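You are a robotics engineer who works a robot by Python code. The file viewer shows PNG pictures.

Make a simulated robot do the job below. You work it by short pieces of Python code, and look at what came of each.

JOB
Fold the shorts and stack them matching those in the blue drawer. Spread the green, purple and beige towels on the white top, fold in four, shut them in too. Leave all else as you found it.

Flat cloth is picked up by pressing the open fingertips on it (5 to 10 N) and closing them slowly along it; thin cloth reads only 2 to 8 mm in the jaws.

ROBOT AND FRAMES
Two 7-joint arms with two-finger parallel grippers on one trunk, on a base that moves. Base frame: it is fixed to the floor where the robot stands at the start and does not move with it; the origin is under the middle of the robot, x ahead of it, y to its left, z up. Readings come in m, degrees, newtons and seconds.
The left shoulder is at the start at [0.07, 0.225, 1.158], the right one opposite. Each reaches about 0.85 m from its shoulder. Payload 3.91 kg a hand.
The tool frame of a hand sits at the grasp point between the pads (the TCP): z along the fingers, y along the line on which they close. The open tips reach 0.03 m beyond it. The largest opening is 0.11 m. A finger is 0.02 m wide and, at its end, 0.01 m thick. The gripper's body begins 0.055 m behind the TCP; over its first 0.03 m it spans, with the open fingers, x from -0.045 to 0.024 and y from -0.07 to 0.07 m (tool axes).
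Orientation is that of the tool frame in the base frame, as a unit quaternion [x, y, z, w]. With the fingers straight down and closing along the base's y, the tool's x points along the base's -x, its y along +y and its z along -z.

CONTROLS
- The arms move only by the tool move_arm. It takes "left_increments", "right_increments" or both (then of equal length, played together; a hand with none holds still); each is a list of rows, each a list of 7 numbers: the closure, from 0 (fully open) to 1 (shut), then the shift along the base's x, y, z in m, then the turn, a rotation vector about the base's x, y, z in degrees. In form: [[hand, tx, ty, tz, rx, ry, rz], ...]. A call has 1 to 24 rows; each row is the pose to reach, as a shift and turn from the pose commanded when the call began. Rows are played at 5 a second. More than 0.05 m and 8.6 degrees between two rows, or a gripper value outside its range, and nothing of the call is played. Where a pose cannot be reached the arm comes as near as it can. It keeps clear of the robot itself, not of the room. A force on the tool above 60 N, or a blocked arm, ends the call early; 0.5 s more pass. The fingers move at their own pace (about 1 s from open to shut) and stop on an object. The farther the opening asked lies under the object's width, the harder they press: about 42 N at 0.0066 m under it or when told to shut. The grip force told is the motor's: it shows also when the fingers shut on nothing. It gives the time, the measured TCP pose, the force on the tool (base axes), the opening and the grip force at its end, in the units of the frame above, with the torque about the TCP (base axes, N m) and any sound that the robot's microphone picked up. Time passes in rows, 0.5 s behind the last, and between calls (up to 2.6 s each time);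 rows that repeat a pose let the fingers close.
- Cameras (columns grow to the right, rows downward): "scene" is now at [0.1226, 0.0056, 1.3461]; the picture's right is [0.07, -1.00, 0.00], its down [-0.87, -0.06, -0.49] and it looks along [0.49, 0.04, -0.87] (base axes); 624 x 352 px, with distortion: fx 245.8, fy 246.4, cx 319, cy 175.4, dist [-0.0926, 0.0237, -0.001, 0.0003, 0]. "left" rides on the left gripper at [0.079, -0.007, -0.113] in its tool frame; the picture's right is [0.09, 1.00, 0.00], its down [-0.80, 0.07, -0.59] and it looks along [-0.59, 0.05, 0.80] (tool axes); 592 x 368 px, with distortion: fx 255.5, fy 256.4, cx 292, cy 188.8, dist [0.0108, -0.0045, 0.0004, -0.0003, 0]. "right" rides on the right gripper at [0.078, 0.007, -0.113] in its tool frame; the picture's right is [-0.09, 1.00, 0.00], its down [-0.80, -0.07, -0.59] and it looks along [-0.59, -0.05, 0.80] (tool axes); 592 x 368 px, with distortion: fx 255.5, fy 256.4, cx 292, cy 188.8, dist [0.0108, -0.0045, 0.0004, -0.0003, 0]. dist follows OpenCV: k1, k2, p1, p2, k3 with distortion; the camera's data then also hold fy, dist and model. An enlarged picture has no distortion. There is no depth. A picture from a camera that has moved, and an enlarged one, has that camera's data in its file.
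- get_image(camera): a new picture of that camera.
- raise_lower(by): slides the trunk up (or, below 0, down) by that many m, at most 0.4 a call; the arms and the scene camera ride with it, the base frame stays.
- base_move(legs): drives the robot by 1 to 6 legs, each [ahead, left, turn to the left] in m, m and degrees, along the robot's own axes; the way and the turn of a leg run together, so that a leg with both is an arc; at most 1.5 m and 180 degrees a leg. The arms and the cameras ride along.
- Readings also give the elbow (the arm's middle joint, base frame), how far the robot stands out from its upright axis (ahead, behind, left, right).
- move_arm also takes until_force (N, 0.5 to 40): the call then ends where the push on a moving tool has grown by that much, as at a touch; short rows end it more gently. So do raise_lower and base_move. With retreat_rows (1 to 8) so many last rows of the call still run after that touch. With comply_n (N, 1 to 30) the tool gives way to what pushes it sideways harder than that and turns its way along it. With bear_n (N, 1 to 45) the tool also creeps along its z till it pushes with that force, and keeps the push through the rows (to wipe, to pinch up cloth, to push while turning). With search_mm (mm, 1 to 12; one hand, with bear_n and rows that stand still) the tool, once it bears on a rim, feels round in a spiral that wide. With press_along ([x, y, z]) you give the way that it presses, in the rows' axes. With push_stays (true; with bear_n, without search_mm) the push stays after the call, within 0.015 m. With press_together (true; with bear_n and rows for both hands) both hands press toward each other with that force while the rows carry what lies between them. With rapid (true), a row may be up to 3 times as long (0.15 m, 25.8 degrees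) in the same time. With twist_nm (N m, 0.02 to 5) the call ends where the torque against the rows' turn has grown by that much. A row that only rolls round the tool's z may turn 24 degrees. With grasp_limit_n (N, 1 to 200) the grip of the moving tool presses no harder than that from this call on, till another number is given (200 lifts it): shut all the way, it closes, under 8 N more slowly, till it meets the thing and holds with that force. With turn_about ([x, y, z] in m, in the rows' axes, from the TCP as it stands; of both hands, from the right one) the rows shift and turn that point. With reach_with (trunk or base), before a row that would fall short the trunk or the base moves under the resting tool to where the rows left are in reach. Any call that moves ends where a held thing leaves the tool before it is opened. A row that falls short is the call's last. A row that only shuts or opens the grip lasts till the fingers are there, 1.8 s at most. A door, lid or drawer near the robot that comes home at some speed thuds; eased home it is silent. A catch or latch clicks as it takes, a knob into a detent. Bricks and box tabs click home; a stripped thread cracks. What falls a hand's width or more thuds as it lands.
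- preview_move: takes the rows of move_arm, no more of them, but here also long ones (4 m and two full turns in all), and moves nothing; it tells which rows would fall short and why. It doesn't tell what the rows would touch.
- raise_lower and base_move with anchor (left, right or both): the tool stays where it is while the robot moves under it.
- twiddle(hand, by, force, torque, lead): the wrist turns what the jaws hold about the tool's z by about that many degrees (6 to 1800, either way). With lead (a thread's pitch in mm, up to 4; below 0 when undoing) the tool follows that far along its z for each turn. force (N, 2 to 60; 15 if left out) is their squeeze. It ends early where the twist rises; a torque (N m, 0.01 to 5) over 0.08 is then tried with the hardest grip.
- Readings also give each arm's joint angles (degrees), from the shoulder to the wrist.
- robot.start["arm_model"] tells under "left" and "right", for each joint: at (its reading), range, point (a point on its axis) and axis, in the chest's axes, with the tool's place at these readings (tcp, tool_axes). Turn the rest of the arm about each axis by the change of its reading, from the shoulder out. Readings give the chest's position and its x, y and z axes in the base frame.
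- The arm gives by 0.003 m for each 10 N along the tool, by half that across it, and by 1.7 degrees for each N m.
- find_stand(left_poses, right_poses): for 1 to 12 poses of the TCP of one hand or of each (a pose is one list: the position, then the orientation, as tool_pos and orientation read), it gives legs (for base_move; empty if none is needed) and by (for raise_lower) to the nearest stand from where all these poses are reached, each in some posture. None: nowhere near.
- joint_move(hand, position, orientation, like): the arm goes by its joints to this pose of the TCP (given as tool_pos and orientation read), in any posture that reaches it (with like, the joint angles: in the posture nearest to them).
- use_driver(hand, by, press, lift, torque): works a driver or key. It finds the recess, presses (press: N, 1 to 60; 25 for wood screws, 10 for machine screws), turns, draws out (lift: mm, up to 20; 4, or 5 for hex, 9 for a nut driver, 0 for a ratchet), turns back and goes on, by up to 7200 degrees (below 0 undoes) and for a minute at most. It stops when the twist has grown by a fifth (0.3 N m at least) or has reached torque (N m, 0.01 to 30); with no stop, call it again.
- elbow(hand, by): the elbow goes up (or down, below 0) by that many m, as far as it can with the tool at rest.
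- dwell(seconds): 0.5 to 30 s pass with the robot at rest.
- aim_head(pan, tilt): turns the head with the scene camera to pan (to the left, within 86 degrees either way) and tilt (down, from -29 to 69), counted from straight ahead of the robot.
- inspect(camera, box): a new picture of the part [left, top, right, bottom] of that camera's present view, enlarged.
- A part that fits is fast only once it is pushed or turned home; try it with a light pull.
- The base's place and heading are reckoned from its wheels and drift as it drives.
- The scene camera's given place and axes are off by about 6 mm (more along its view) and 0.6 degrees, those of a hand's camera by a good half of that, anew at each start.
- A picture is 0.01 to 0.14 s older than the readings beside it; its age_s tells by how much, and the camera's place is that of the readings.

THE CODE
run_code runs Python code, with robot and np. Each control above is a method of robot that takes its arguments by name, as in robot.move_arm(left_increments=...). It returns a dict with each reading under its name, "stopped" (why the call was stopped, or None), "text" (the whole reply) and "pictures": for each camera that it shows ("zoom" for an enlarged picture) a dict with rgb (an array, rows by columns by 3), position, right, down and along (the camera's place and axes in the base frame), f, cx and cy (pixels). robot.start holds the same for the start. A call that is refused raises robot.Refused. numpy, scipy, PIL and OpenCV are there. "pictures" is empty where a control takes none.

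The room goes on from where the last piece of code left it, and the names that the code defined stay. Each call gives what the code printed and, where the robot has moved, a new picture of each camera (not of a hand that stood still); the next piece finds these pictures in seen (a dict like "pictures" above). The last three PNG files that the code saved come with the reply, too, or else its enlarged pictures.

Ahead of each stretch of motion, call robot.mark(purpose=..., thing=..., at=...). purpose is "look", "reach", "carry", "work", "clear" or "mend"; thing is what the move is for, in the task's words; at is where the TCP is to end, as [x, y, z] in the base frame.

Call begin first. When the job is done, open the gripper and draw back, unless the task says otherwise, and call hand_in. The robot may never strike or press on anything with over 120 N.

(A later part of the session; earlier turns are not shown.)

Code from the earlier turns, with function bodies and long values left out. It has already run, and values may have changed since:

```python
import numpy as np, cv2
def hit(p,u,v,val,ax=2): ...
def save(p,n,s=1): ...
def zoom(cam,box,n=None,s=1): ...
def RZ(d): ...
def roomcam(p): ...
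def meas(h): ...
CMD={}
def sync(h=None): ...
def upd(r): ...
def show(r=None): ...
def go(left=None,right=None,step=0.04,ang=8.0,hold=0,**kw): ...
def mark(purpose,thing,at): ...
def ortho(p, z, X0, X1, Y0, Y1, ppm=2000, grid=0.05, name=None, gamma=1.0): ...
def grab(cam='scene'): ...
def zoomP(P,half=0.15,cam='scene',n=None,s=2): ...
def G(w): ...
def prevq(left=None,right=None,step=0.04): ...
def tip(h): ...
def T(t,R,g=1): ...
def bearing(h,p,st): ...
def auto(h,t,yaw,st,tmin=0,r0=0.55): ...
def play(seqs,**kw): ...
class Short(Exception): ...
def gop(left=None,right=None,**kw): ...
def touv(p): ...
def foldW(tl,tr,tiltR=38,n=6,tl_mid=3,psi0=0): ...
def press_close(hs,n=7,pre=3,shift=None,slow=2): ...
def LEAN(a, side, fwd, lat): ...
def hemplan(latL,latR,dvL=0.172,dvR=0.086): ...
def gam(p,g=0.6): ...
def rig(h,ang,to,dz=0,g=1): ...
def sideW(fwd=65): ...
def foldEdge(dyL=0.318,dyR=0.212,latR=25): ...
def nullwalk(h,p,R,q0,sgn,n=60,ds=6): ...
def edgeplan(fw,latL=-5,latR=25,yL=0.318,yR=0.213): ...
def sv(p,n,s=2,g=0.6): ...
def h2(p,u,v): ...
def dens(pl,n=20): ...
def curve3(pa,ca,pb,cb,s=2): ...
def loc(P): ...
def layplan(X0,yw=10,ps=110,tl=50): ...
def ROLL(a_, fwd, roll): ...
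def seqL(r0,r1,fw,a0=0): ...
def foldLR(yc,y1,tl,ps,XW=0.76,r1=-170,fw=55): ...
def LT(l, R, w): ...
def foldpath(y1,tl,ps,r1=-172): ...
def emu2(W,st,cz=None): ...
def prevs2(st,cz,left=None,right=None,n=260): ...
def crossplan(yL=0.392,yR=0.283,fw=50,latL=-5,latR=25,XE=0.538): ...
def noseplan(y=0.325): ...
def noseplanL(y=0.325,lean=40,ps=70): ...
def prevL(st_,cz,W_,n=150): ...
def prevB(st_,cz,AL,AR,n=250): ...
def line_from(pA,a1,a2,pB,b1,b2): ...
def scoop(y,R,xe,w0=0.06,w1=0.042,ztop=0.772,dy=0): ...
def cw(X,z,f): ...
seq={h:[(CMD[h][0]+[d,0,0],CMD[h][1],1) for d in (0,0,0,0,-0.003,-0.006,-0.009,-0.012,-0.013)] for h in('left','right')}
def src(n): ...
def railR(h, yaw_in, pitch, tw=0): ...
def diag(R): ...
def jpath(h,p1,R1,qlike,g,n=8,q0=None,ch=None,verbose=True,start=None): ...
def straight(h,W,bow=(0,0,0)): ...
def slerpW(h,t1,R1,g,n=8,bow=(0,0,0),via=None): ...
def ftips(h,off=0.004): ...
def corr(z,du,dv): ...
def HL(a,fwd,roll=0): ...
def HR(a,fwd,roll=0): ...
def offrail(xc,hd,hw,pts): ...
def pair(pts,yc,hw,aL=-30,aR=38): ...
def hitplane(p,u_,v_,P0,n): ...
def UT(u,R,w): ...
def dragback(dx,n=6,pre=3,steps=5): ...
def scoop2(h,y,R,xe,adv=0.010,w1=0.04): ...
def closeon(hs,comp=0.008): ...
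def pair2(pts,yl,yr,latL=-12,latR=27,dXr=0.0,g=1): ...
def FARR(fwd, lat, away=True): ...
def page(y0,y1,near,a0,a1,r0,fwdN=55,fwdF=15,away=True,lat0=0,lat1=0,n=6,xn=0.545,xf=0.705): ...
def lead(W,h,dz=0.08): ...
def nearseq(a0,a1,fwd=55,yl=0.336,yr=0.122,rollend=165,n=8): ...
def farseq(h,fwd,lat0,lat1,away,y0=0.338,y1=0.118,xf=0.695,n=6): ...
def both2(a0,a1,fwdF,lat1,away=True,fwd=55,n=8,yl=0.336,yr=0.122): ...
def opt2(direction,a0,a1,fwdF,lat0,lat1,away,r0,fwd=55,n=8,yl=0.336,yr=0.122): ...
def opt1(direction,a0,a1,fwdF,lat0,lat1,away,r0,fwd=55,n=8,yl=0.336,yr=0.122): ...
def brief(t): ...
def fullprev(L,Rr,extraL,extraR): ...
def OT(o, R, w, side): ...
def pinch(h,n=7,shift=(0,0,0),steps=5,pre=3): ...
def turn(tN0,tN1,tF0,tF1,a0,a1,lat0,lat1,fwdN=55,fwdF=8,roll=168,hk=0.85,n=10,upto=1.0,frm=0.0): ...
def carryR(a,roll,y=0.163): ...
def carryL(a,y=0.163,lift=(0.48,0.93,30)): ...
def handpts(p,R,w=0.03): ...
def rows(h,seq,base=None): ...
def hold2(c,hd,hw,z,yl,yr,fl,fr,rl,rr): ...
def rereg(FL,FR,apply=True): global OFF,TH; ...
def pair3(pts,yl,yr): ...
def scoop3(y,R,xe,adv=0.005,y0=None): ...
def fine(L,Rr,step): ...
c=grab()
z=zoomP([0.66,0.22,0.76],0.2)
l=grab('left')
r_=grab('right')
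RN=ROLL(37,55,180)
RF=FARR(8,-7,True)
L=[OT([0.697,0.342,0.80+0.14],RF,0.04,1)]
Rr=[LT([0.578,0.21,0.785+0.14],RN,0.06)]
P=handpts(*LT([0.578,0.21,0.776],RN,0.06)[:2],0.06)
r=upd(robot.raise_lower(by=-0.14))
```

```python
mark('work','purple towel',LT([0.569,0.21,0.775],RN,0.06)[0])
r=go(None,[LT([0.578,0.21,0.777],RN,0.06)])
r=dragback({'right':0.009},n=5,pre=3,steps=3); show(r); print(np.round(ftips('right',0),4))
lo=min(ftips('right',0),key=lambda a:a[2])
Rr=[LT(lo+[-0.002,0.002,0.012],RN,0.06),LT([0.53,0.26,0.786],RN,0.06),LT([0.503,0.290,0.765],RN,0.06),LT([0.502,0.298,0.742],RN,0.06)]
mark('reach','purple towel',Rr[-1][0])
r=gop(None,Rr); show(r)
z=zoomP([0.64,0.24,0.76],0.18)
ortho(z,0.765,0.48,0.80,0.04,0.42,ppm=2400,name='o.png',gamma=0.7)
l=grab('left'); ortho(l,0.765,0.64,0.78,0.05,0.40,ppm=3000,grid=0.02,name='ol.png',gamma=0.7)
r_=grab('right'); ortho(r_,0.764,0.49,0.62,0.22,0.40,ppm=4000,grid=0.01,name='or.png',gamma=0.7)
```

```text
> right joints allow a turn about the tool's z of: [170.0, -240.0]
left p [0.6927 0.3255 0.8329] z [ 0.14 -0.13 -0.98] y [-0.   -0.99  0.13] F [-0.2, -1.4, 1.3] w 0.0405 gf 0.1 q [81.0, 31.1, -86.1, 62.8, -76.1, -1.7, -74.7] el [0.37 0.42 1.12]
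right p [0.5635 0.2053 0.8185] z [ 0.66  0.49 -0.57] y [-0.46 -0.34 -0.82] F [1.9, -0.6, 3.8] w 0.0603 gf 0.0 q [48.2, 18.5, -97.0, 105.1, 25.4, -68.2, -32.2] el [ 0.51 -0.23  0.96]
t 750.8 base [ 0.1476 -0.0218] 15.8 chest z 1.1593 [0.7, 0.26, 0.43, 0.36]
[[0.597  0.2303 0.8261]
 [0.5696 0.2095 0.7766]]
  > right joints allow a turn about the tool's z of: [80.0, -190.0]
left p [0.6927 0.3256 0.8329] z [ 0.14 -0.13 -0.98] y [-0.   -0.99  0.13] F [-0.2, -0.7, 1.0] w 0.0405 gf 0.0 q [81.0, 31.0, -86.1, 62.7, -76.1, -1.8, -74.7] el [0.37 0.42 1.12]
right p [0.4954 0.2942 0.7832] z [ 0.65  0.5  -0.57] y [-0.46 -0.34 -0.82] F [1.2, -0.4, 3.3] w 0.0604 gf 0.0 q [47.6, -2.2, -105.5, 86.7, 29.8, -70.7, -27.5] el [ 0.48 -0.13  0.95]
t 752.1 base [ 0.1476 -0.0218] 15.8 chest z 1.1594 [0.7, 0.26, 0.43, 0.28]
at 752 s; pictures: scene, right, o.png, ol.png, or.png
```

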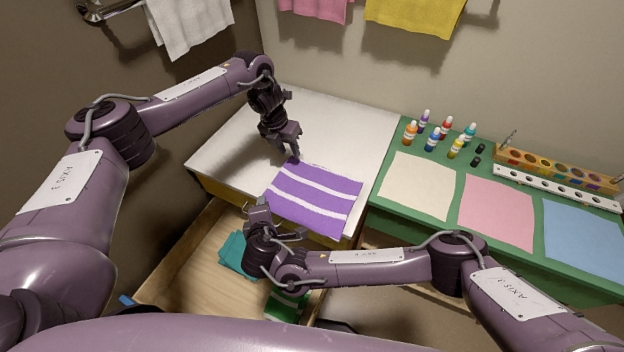

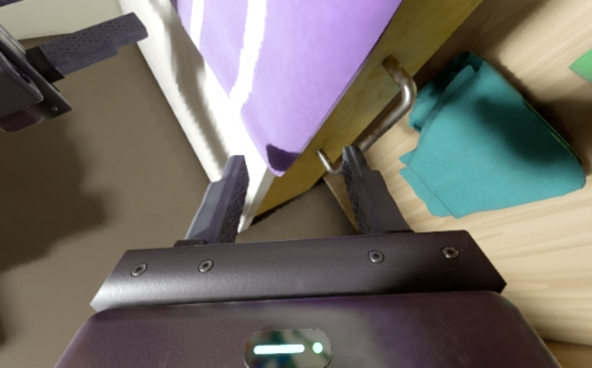

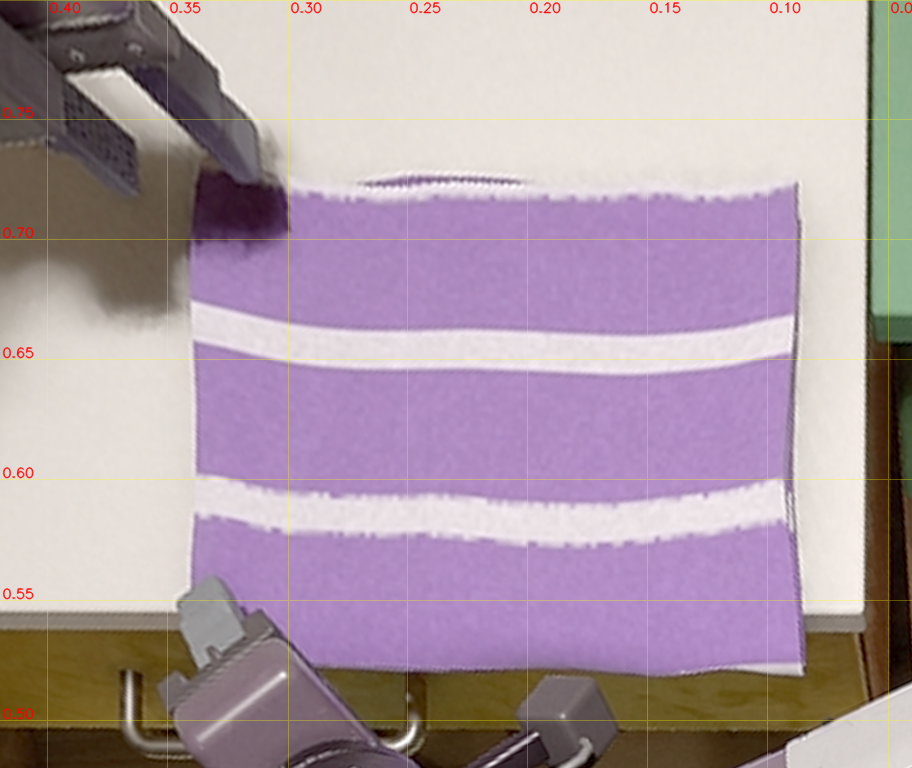

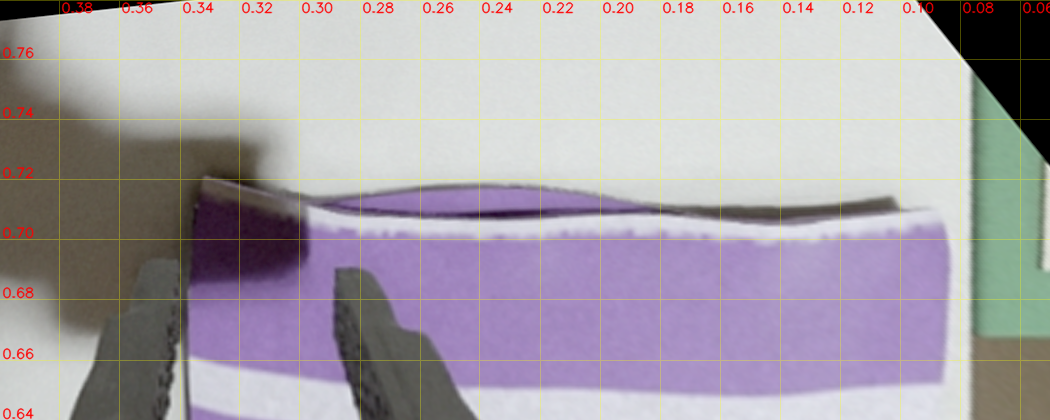

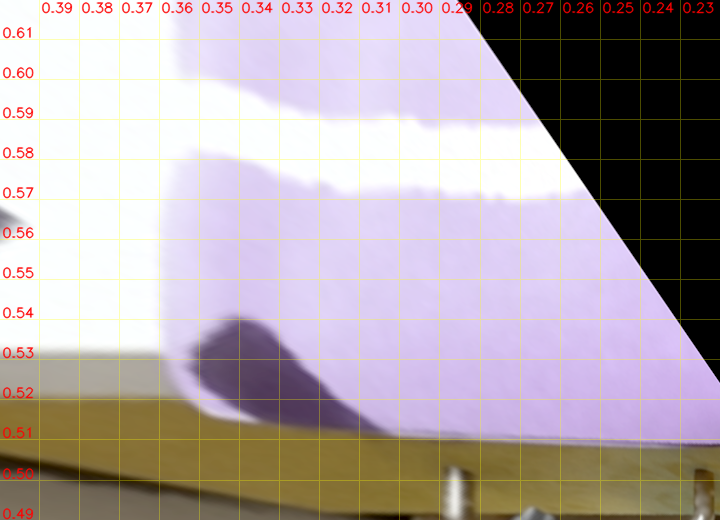

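```python
ye=0.320
Rr=[LT([0.522,0.314,0.736],RN,0.06),LT([0.5285,ye,0.748],RN,0.052),LT([0.5295,ye,0.771],RN,0.04),LT([0.534,ye+0.002,0.775],RN,0.036)]
L=[OT([0.690,0.341,0.79],RF,0.04,1),OT([0.688,0.341,0.780],RF,0.04,1),OT([0.688,0.341,0.769],RF,0.04,1),OT([0.688,0.341,0.764],RF,0.04,1)]
mark('reach','purple towel',Rr[-1][0])
r=gop(L,Rr,step=0.012); show(r)
l=grab('left'); r_=grab('right'); save(np.vstack([l['rgb'],r_['rgb']]),'h.png',1.5)
zoomP([0.62,0.30,0.77],0.12,n='z.png',s=1.5);
```

```text
> left joints allow a turn about the tool's z of: [130.0, -260.0]
  > right joints allow a turn about the tool's z of: [60.0, -180.0]
left p [0.6838 0.3253 0.7949] z [ 0.14 -0.12 -0.98] y [ 0.   -0.99  0.12] F [0.5, 0.0, 2.8] w 0.0406 gf 0.5 q [77.2, 31.8, -87.2, 63.7, -71.8, -3.7, -75.2] el [0.37 0.42 1.1 ]
right p [0.522  0.3134 0.8064] z [ 0.65  0.5  -0.58] y [-0.46 -0.35 -0.82] F [2.0, -0.5, 3.6] w 0.0364 gf 0.1 q [46.5, -3.0, -97.2, 84.5, 23.3, -69.2, -29.4] el [ 0.48 -0.13  0.95]
t 754.2 base [ 0.1476 -0.0219] 15.8 chest z 1.1594 [0.7, 0.26, 0.44, 0.28]
at 754 s; pictures: scene, right, left, h.png, z.png
```

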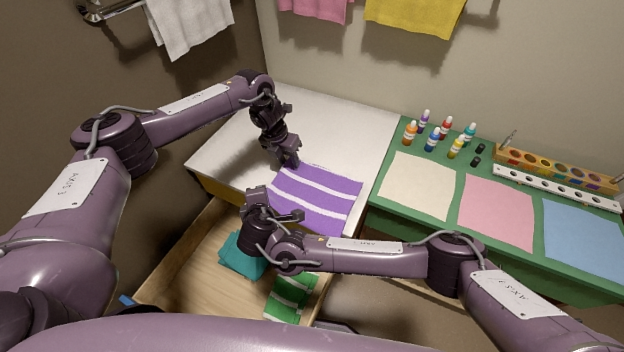

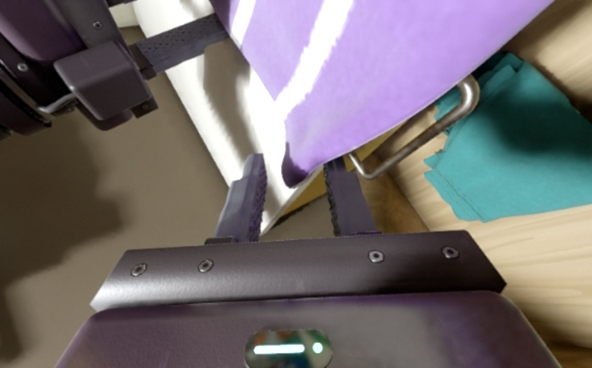

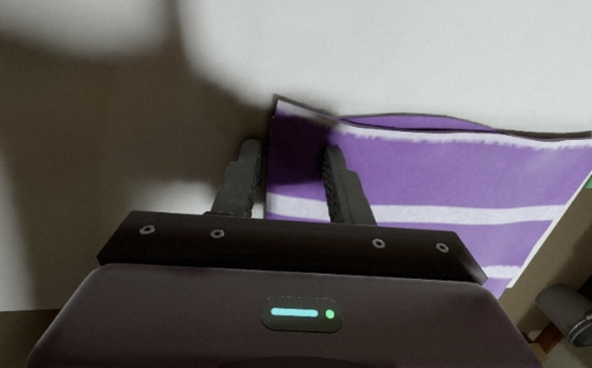

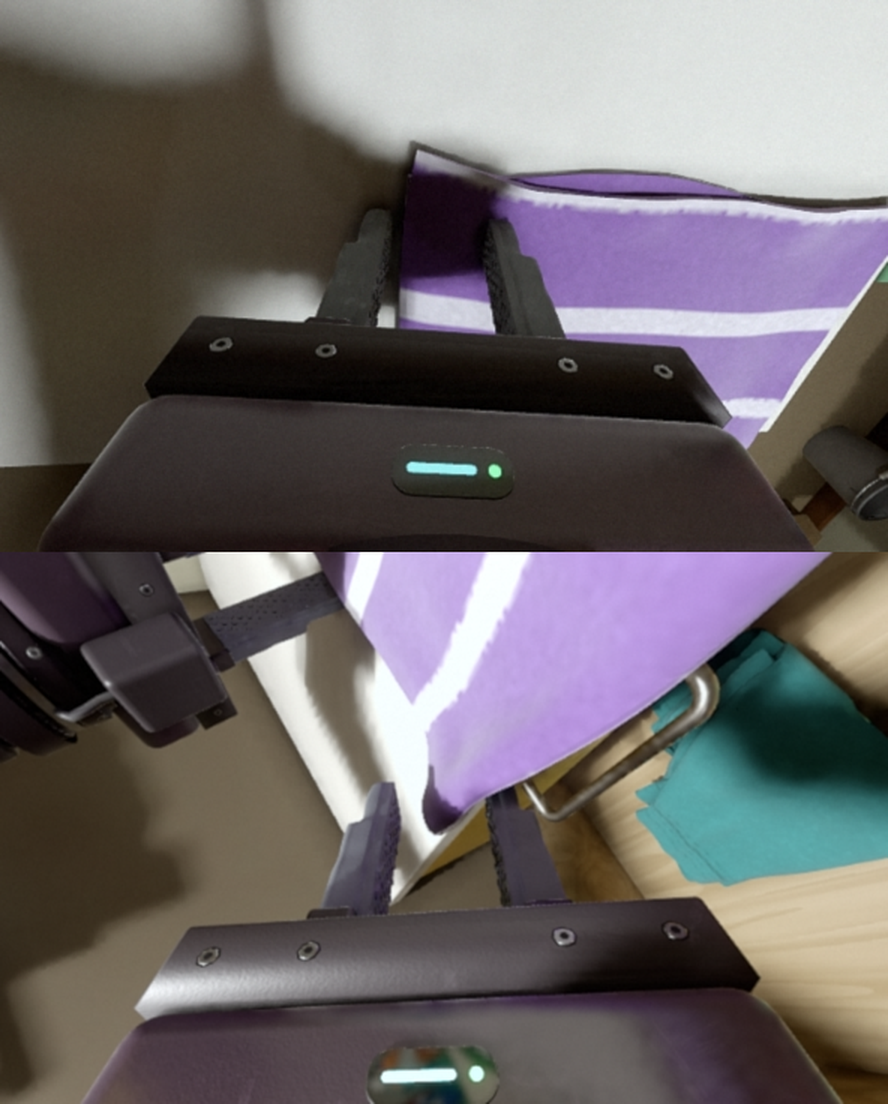

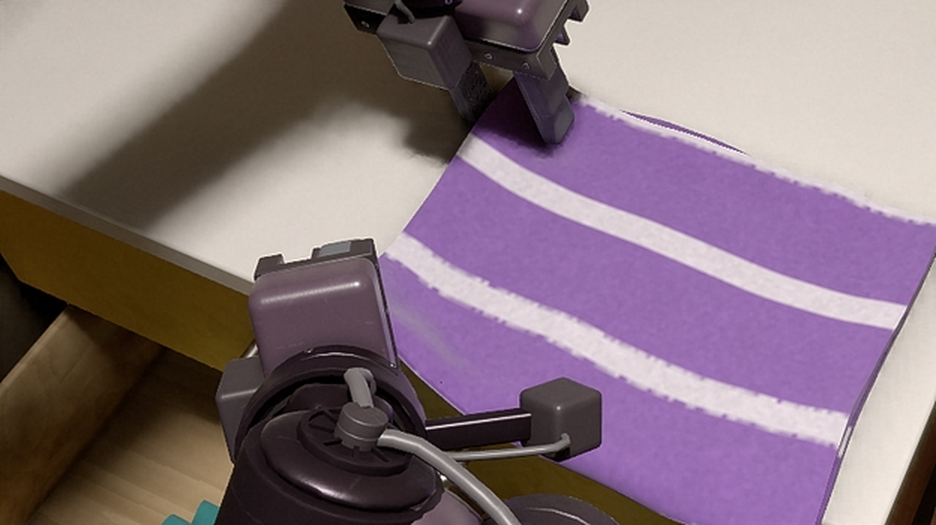

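```python
mark('work','purple towel',CMD['right'][0])
r=closeon(['right'],0.007)
r=pinch('left',7,(0,-0.012,0)); show(r)
print(tip('left'),tip('right'))
l=grab('left'); r_=grab('right'); save(np.vstack([l['rgb'],r_['rgb']]),'h.png',1.5)
z=zoomP([0.62,0.22,0.77],0.17,n='z.png',s=1.5)
ortho(z,0.765,0.48,0.80,0.04,0.42,ppm=2400,name='o.png',gamma=0.7);
```

```text
> left joints allow a turn about the tool's z of: [130.0, -250.0]
left p [0.6846 0.3148 0.7959] z [ 0.14 -0.12 -0.98] y [ 0.   -0.99  0.12] F [1.2, 2.5, 7.6] w 0.0076 gf 6.6 q [77.2, 30.9, -87.0, 64.1, -72.1, -4.3, -73.9] el [0.37 0.42 1.1 ]
right p [0.5189 0.3113 0.8004] z [ 0.65  0.5  -0.57] y [-0.46 -0.34 -0.82] F [1.7, -0.1, 4.1] w 0.0044 gf 42.0 q [46.7, -2.9, -98.7, 84.3, 24.3, -68.8, -28.8] el [ 0.48 -0.13  0.95]
t 758.4 base [ 0.1476 -0.0218] 15.8 chest z 1.1593 [0.69, 0.26, 0.43, 0.28]
[0.6888 0.3113 0.7664] [0.539  0.3258 0.784 ]
at 758 s; pictures: scene, right, left, h.png, z.png, o.png
```

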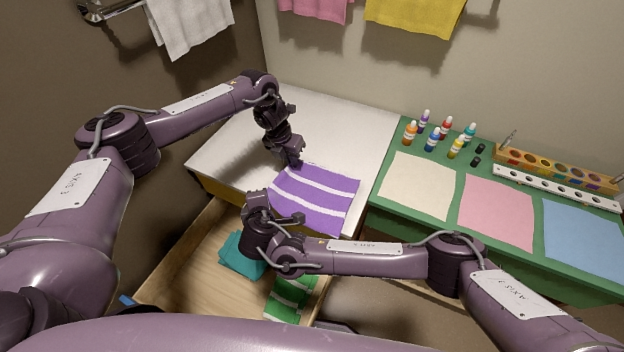

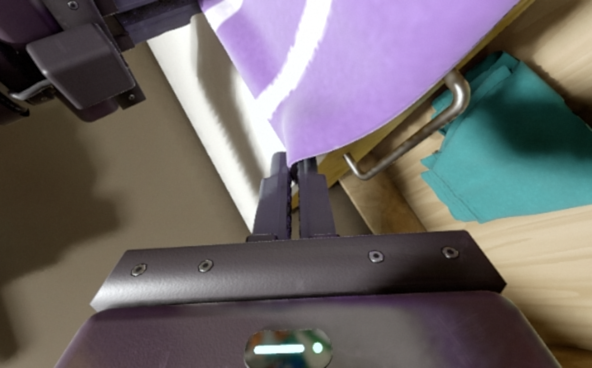

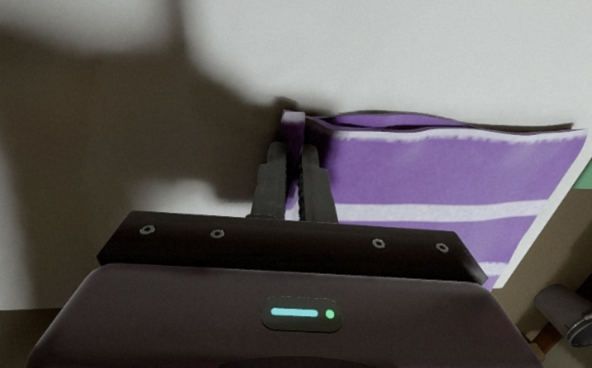

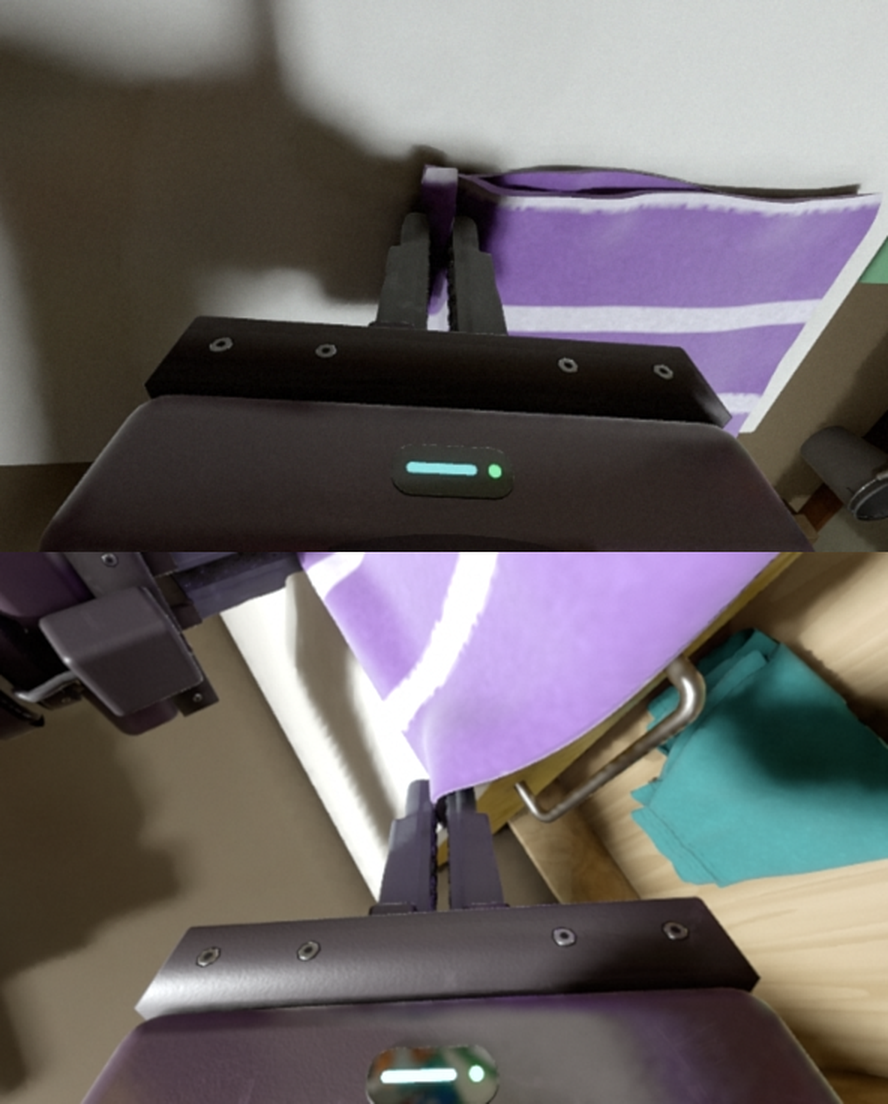

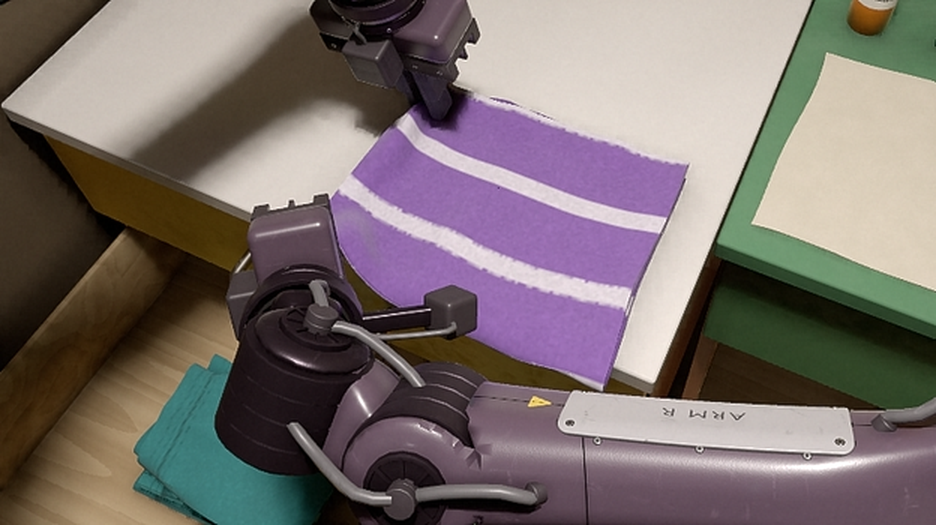

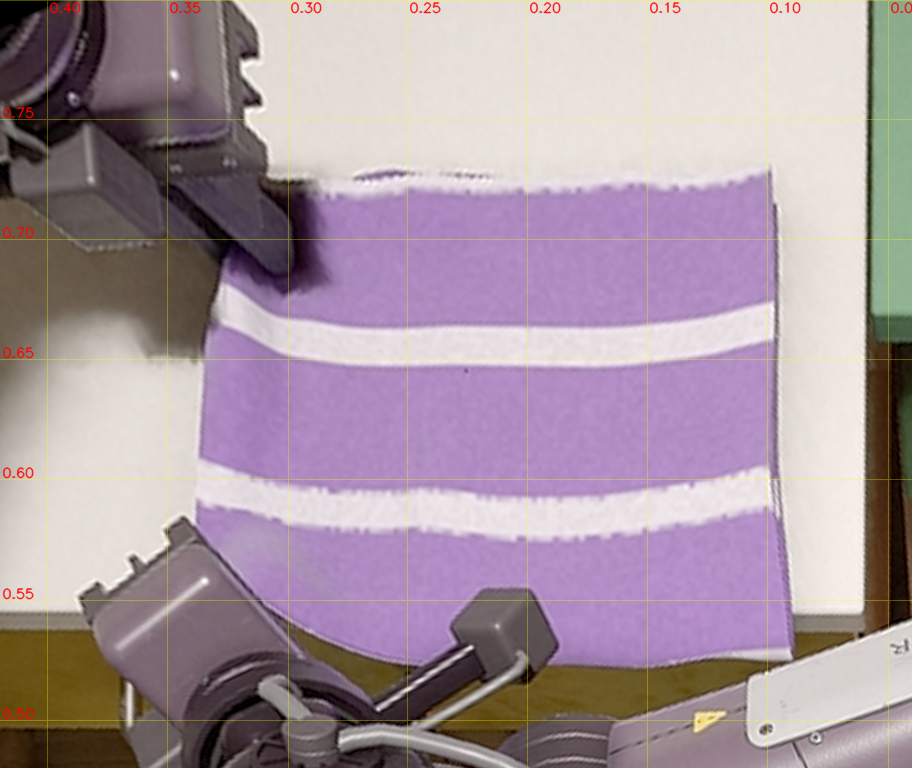

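```python
a=zoom('right',[245,115,345,215]); b=zoom('left',[245,90,345,215])
sv(a,'zr.png',1.2,0.6); sv(b,'zl.png',1.2,0.5)
```

```text
at 758 s; pictures: zr.png, zl.png
```

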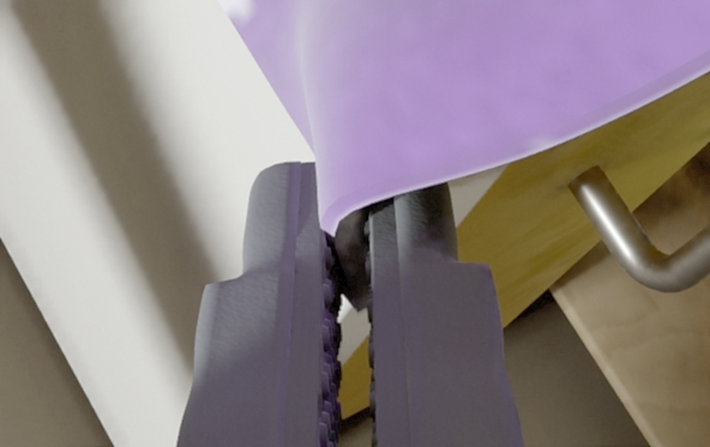

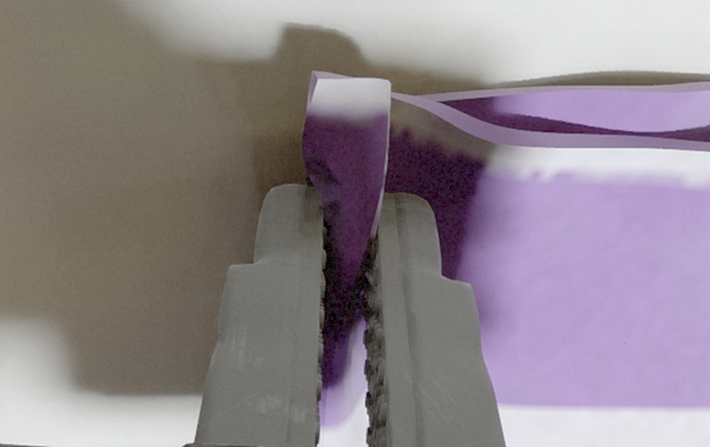

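```python
tN0=tip('right'); tF0=tip('left')
tN1=[0.540,0.104,0.783]; tF1=[0.685,0.136,0.780]
F,N=turn(tN0,tN1,tF0,tF1,37,-3,-7,30,roll=166,n=20,upto=0.85)
print(fine(F,N,0.025))
mark('work','purple towel',T(tN1,ROLL(-3,55,346))[0])
r=gop(F,N,step=0.025); show(r)
print(tip('left'),tip('right'))
l=grab('left'); r_=grab('right'); save(np.vstack([l['rgb'],r_['rgb']]),'h.png',1.5)
z=zoomP([0.62,0.16,0.78],0.15,n='z.png',s=1.5)
```

```text
(21, 'every row is in reach')
  > left joints allow a turn about the tool's z of: [80.0, -210.0]
  > right joints allow a turn about the tool's z of: [40.0, -130.0]
left p [0.6804 0.1305 0.8372] z [ 0.14  0.41 -0.9 ] y [ 0.   -0.91 -0.41] F [-3.1, 0.9, 0.1] w 0.0045 gf 42.6 q [100.0, -13.8, -125.5, 62.7, -77.4, 6.7, -32.0] el [0.46 0.21 1.2 ]
right p [0.5163 0.1136 0.8423] z [ 0.82  0.04 -0.57] y [0.41 0.65 0.64] F [4.9, 0.4, 2.9] w 0.0041 gf 41.8 q [71.4, 5.6, -123.7, 112.1, 44.8, -114.0, 138.1] el [ 0.55 -0.16  1.05]
t 763.1 base [ 0.1476 -0.0219] 15.8 chest z 1.1596 [0.62, 0.26, 0.29, 0.31]
[0.6852 0.1456 0.8131] [0.5399 0.1161 0.8258]
at 763 s; pictures: scene, right, left, h.png, z.png
```

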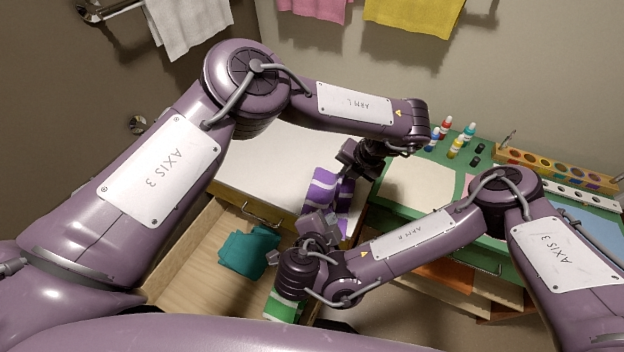

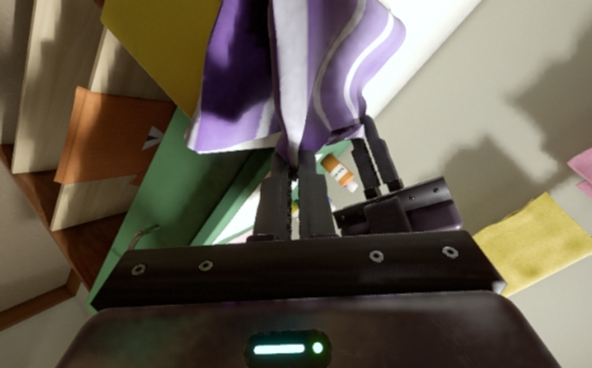

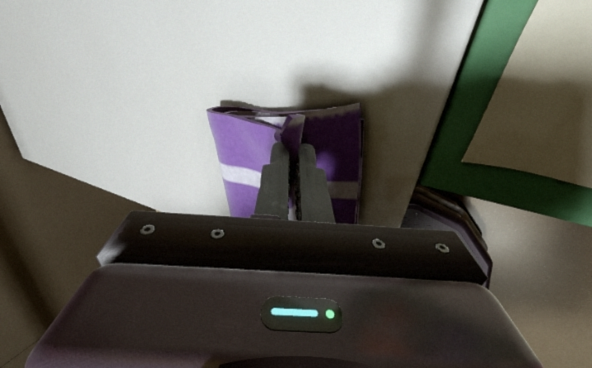

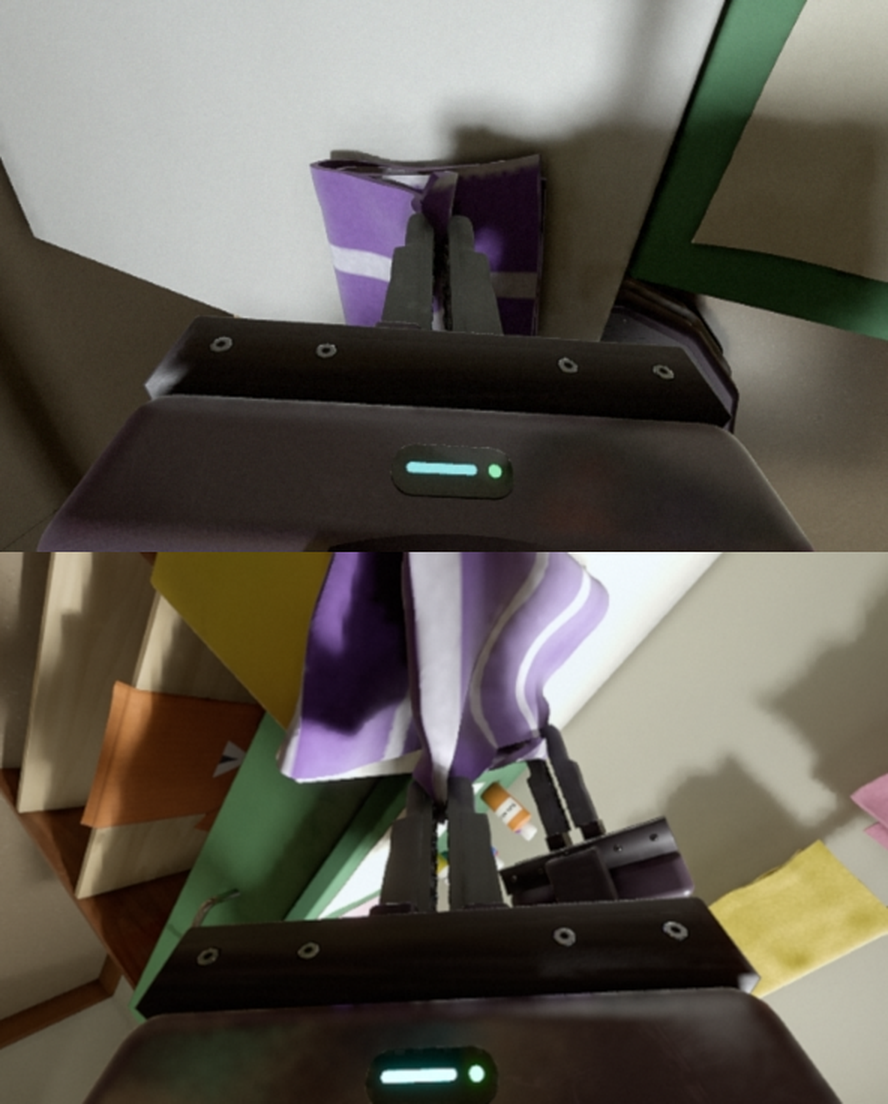

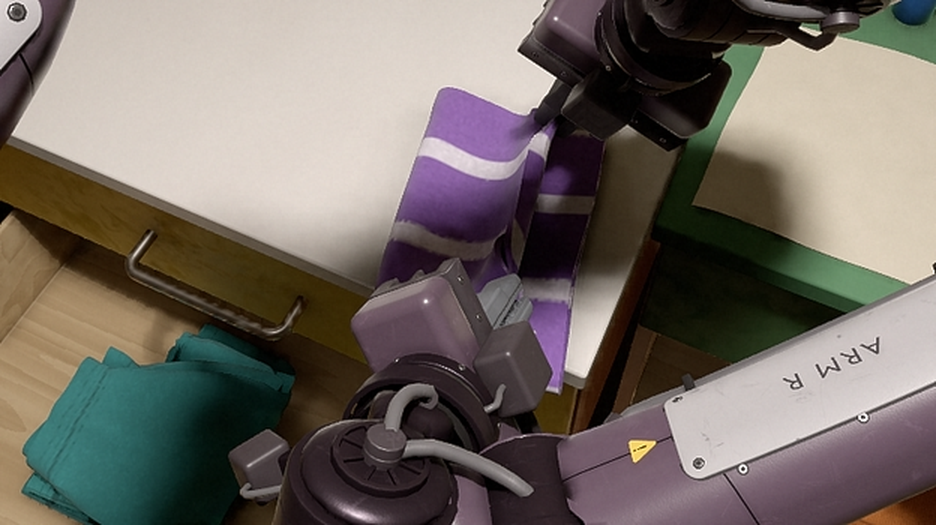

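```python
a=zoom('left',[195,80,385,225]); sv(a,'zl.png',1.8,0.5)
b=zoom('right',[180,0,420,200]); sv(b,'zr.png',1.6,0.6)
zoomP([0.66,0.15,0.79],0.07,n='z.png',s=1.6);
```

```text
at 763 s; pictures: zl.png, zr.png, z.png
```

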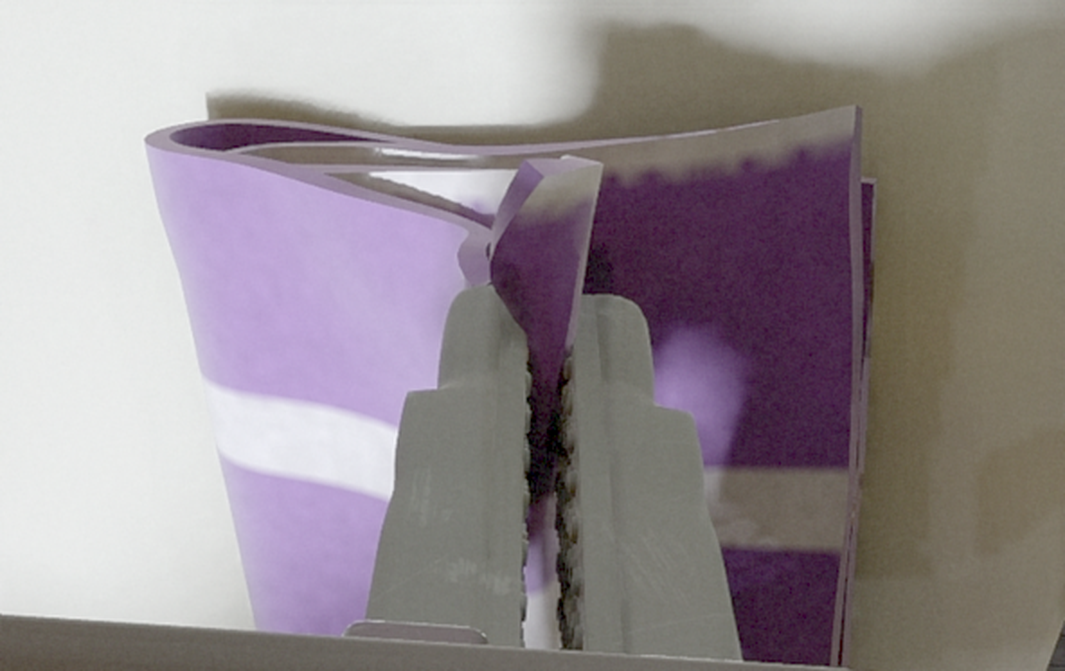

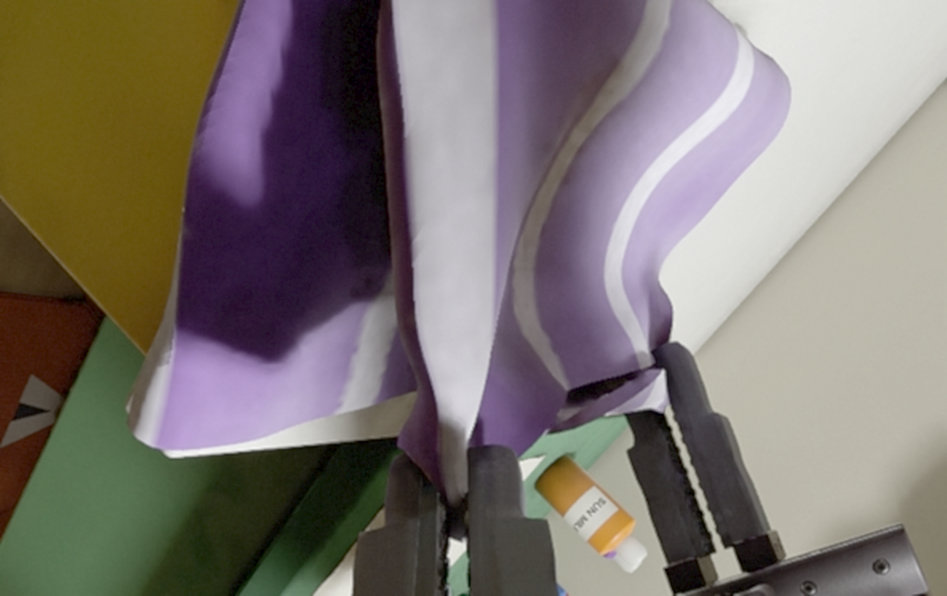

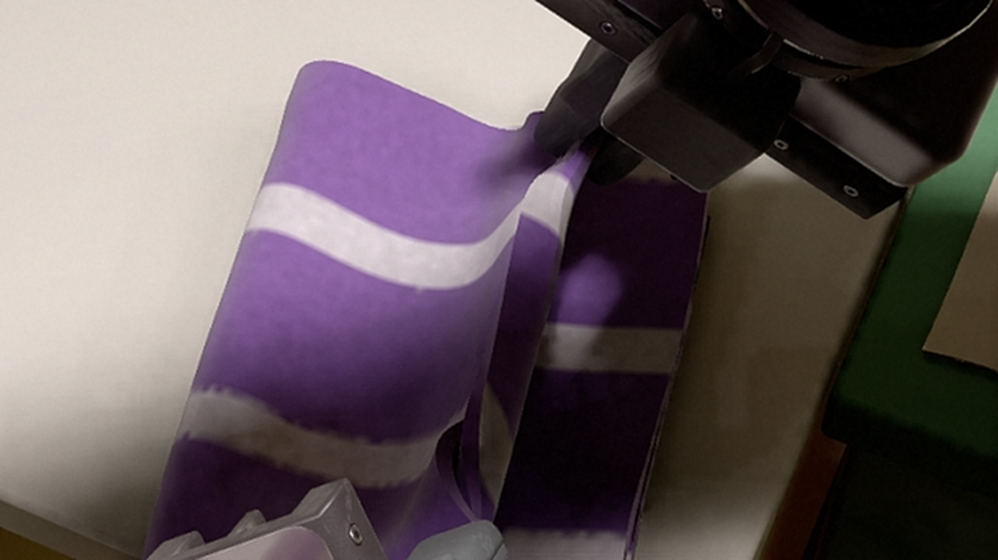

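```python
s=1.8
print('far right corner top',hit(a,858/s,108/s,0.768),'lower',hit(a,874/s,180/s,0.763),'edge',hit(a,850/s,640/s,0.766))
z=zoomP([0.62,0.16,0.78],0.15)
ortho(z,0.765,0.48,0.76,0.03,0.27,ppm=3000,grid=0.02,name='o.png',gamma=0.6);
print('near right corner', hit(b,165/1.6,455/1.6,0.765), hit(b,128/1.6,410/1.6,0.763))
```

```text
far right corner top [0.7221 0.0541 0.768 ] lower [0.7111 0.0511 0.763 ] edge [0.6315 0.0441 0.766 ]
near right corner [0.5431 0.015  0.765 ] [0.5272 0.0304 0.763 ]
at 763 s; pictures: o.png
```

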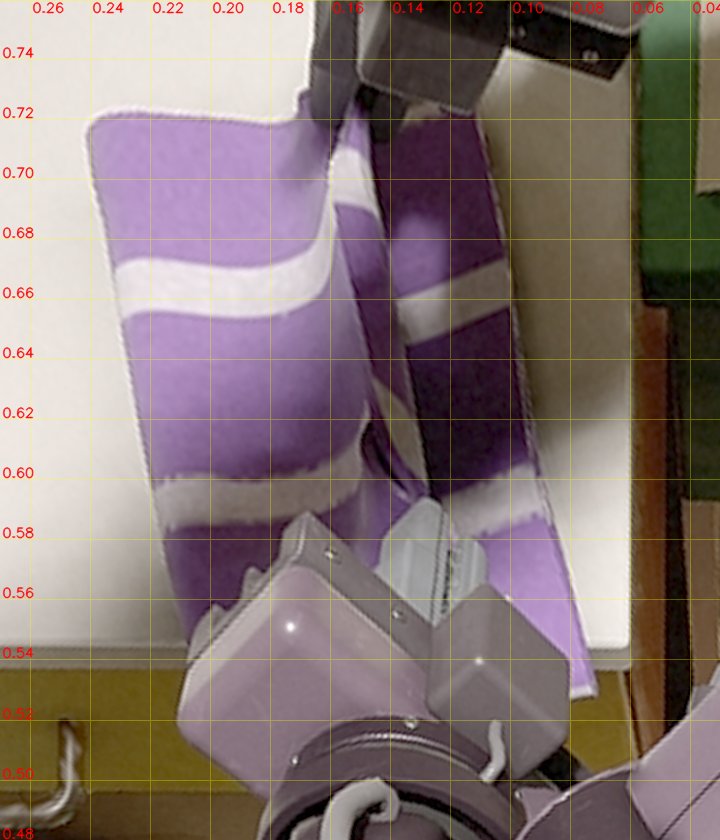

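```python
a=roomcam(a); b=roomcam(b)
print('far right corner top',hit(a,858/s,108/s,0.768),'lower',hit(a,874/s,180/s,0.763),'edge',hit(a,850/s,640/s,0.766))
print('near right corner', hit(b,165/1.6,455/1.6,0.765), hit(b,128/1.6,410/1.6,0.763))
print('fold far',hit(a,147/s,140/s,0.785))
```

```text
far right corner top [0.7151 0.1137 0.768 ] lower [0.7044 0.1098 0.763 ] edge [0.6257 0.0962 0.766 ]
near right corner [0.54  0.06  0.765] [0.5229 0.0739 0.763 ]
fold far [0.6944 0.229  0.785 ]
at 763 s; pictures: none, as the robot has not moved
```

```python
r_=grab('right'); sv(r_,'r.png',2,0.6)
print(r_['position'])
for u,v in((243,0),(205,95),(185,200),(175,300),(128,410)): print(hit(b,u/1.6,v/1.6,0.760).round(4),hit(b,u/1.6,v/1.6,0.768).round(4))
```

```text
[0.3946 0.1735 0.871 ]
[0.5069 0.159  0.76  ] [0.4988 0.1601 0.768 ]
[0.508  0.1432 0.76  ] [0.4998 0.1454 0.768 ]
[0.5142 0.1242 0.76  ] [0.5056 0.1277 0.768 ]
[0.5239 0.1022 0.76  ] [0.5146 0.1074 0.768 ]
[0.5265 0.0712 0.76  ] [0.517  0.0785 0.768 ]
at 763 s; pictures: r.png
```

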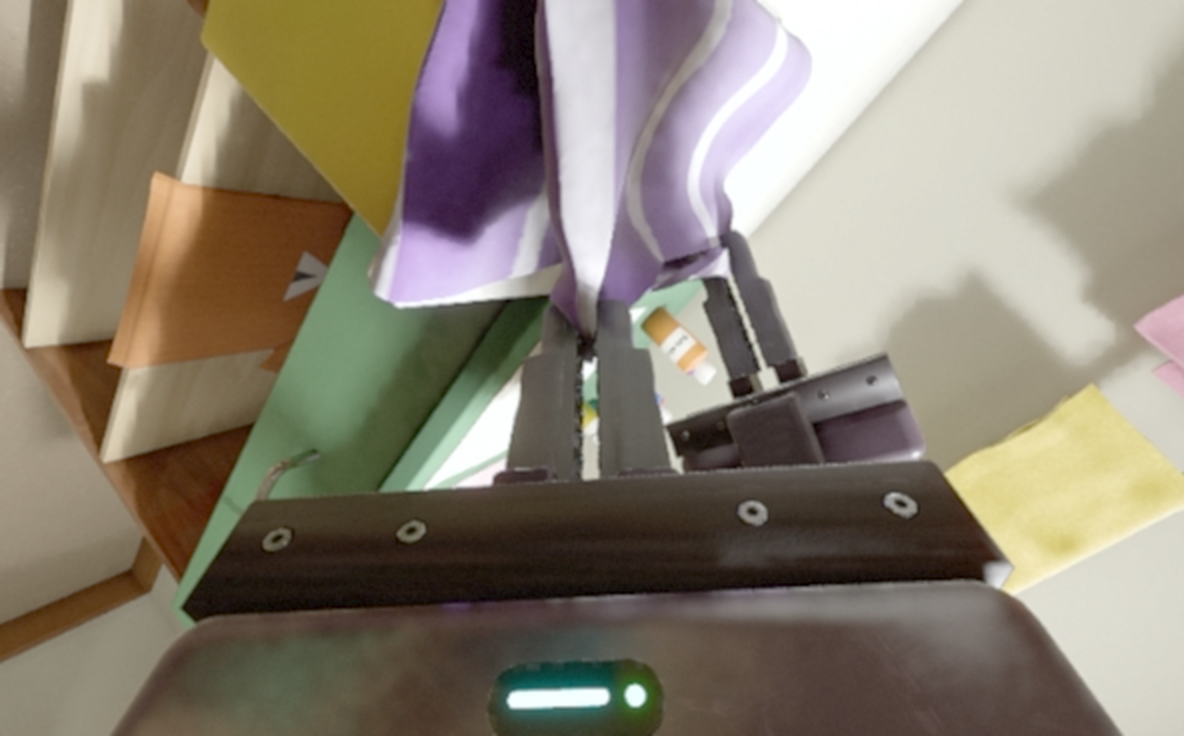

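```python
RF1=RZ(7)@FARR(8,30,True)
N=[T([0.539,0.103,0.806],ROLL(3,55,333),1),T([0.539,0.094,0.784],ROLL(3,55,346),1)]
F=[T([0.680,0.146,0.797],RZ(3)@FARR(8,27,True),1),T([0.677,0.146,0.780],RF1,1)]
mark('work','purple towel',N[-1][0])
r=gop(F,N,step=0.015); show(r)
l0=grab('left')
F=[T([0.677,0.145,0.780],RF1,G(0.015)),T([0.677,0.143,0.781],RF1,G(0.028)),T([0.678,0.137,0.785],RF1,G(0.028)),T([0.680,0.120,0.797],RF1,G(0.03)),T([0.682,0.105,0.83],RF1,G(0.035))]
mark('clear','purple towel',F[-1][0])
seq={'left':[F[0],F[1],F[1],F[2],F[3],T([0.681,0.110,0.812],RF1,G(0.033)),F[4]]}
print(prevq(F,None))
r=play(seq); show(r)
l=grab('left'); save(np.vstack([l0['rgb'],l['rgb']]),'h.png',1.5)
z=zoomP([0.62,0.16,0.78],0.15,n='z.png',s=1.5)
ortho(z,0.768,0.48,0.76,0.03,0.27,ppm=3000,grid=0.02,name='o.png',gamma=0.6);
```

```text
Traceback (most recent call last):
  File "code299", line 5, in <module>
    r=gop(F,N,step=0.015); show(r)
  File "code59", line 20, in gop
    if 'every row' not in t: raise Short(t)
                             ^^^^^^^^^^^^^^
Short: left hand would fall short: row 4 (row 4: the arm would meet the robot's body; short by 0.008 m and 2.0 degrees; no clear posture reaches the last pose from here; it does with the base -0.071 m ahead and -0.071 to the left; it does with the tool turned by [0.0, -13.0, -8.0] degrees about the base axes; with reach_with the robot looks for a place from which the rows are in reach)
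at 763 s; pictures: scene
```

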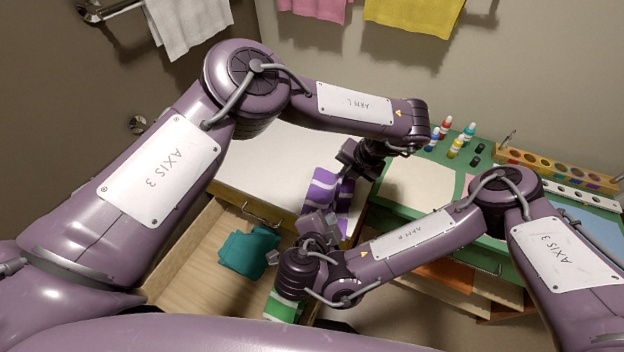

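```python
for yaw,fw,lat in((0,8,30),(0,12,28),(3,12,26),(0,8,26),(0,14,30)):
    RF1=RZ(yaw)@FARR(fw,lat,True)
    F=[T([0.680,0.146,0.797],slerpW if False else RZ(yaw/2)@FARR((fw+8)/2,(lat+24.5)/2,True),1),T([0.677,0.146,0.780],RF1,1),T([0.678,0.137,0.785],RF1,G(0.028)),T([0.680,0.120,0.797],RF1,G(0.03)),T([0.682,0.105,0.83],RF1,G(0.035))]
    print(yaw,fw,lat,fine(F,N+[N[-1]]*3,0.015))
```

```text
0 8 30 (8, "left hand would fall short: row 5, 6, 7, 8 (row 5: the arm would meet the robot's body; short by 0.014 m and 0.0 degrees; no clear posture reaches the last pose from here; it does with the base -0.071 m ahead and -0.071 to the left; it does with the tool turne")
0 12 28 (8, 'every row is in reach')
3 12 26 (8, 'every row is in reach')
0 8 26 (8, 'every row is in reach')
0 14 30 (8, 'every row is in reach')
at 763 s; pictures: scene
```

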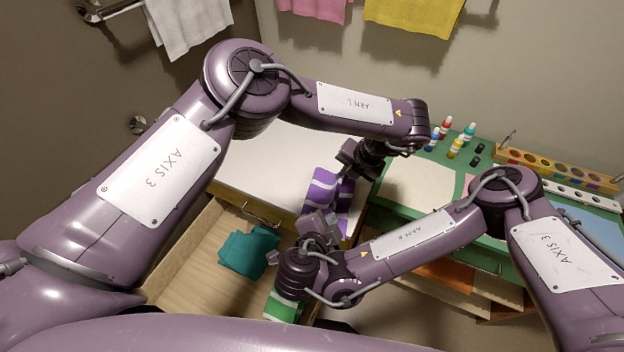

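```python
RF1=RZ(3)@FARR(12,26,True)
F=[T([0.680,0.146,0.797],RZ(1.5)@FARR(10,25,True),1),T([0.677,0.146,0.780],RF1,1)]
mark('work','purple towel',N[-1][0])
r=gop(F,N,step=0.015); show(r)
l0=grab('left')
F=[T([0.677,0.145,0.780],RF1,G(0.015)),T([0.677,0.143,0.781],RF1,G(0.028)),T([0.678,0.137,0.785],RF1,G(0.028)),T([0.680,0.120,0.797],RF1,G(0.03)),T([0.682,0.108,0.83],RF1,G(0.035))]
mark('clear','purple towel',F[-1][0])
seq={'left':[F[0],F[1],F[1],F[2],F[3],T([0.681,0.111,0.812],RF1,G(0.033)),F[4]]}
t=prevq(F,None); print(t[:200])
if 'every row' in t:
    r=play(seq); show(r)
l=grab('left'); save(np.vstack([l0['rgb'],l['rgb']]),'h.png',1.5)
z=zoomP([0.62,0.16,0.78],0.15,n='z.png',s=1.5)
ortho(z,0.768,0.48,0.76,0.03,0.27,ppm=3000,grid=0.02,name='o.png',gamma=0.6);
```

```text
> left joints allow a turn about the tool's z of: [70.0, -200.0]
  > right joints allow a turn about the tool's z of: [10.0, -160.0]
left p [0.6711 0.1292 0.8054] z [ 0.18  0.44 -0.88] y [ 0.04 -0.9  -0.44] F [-0.9, -1.2, 6.1] w 0.0045 gf 41.7 q [96.5, -14.8, -127.5, 64.3, -75.8, 0.7, -26.1] el [0.46 0.2  1.18]
right p [0.5143 0.0931 0.8006] z [ 0.82  0.04 -0.57] y [0.54 0.27 0.79] F [4.2, 0.6, 2.8] w 0.0041 gf 41.8 q [71.2, 4.0, -132.7, 109.4, 52.7, -111.4, 164.2] el [ 0.55 -0.15  1.05]
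t 765.0 base [ 0.1476 -0.0219] 15.8 chest z 1.1596 [0.6, 0.26, 0.29, 0.3]
every row is in reach
  > left joints allow a turn about the tool's z of: [20.0, -200.0]
left p [0.6761 0.0933 0.8534] z [ 0.18  0.44 -0.88] y [ 0.04 -0.9  -0.44] F [0.3, 0.1, -0.2] w 0.0355 gf 0.0 q [100.7, -19.2, -123.3, 61.0, -81.2, 4.9, -27.3] el [0.45 0.18 1.2 ]
right p [0.5148 0.0928 0.801 ] z [ 0.82  0.04 -0.58] y [0.55 0.27 0.79] F [3.9, 0.5, 2.6] w 0.0041 gf 42.1 q [71.3, 4.3, -132.6, 109.8, 52.9, -111.1, 164.1] el [ 0.55 -0.15  1.05]
t 767.9 base [ 0.1476 -0.0218] 15.8 chest z 1.1596 [0.6, 0.26, 0.29, 0.31]
at 768 s; pictures: scene, right, left, h.png, z.png, o.png
```

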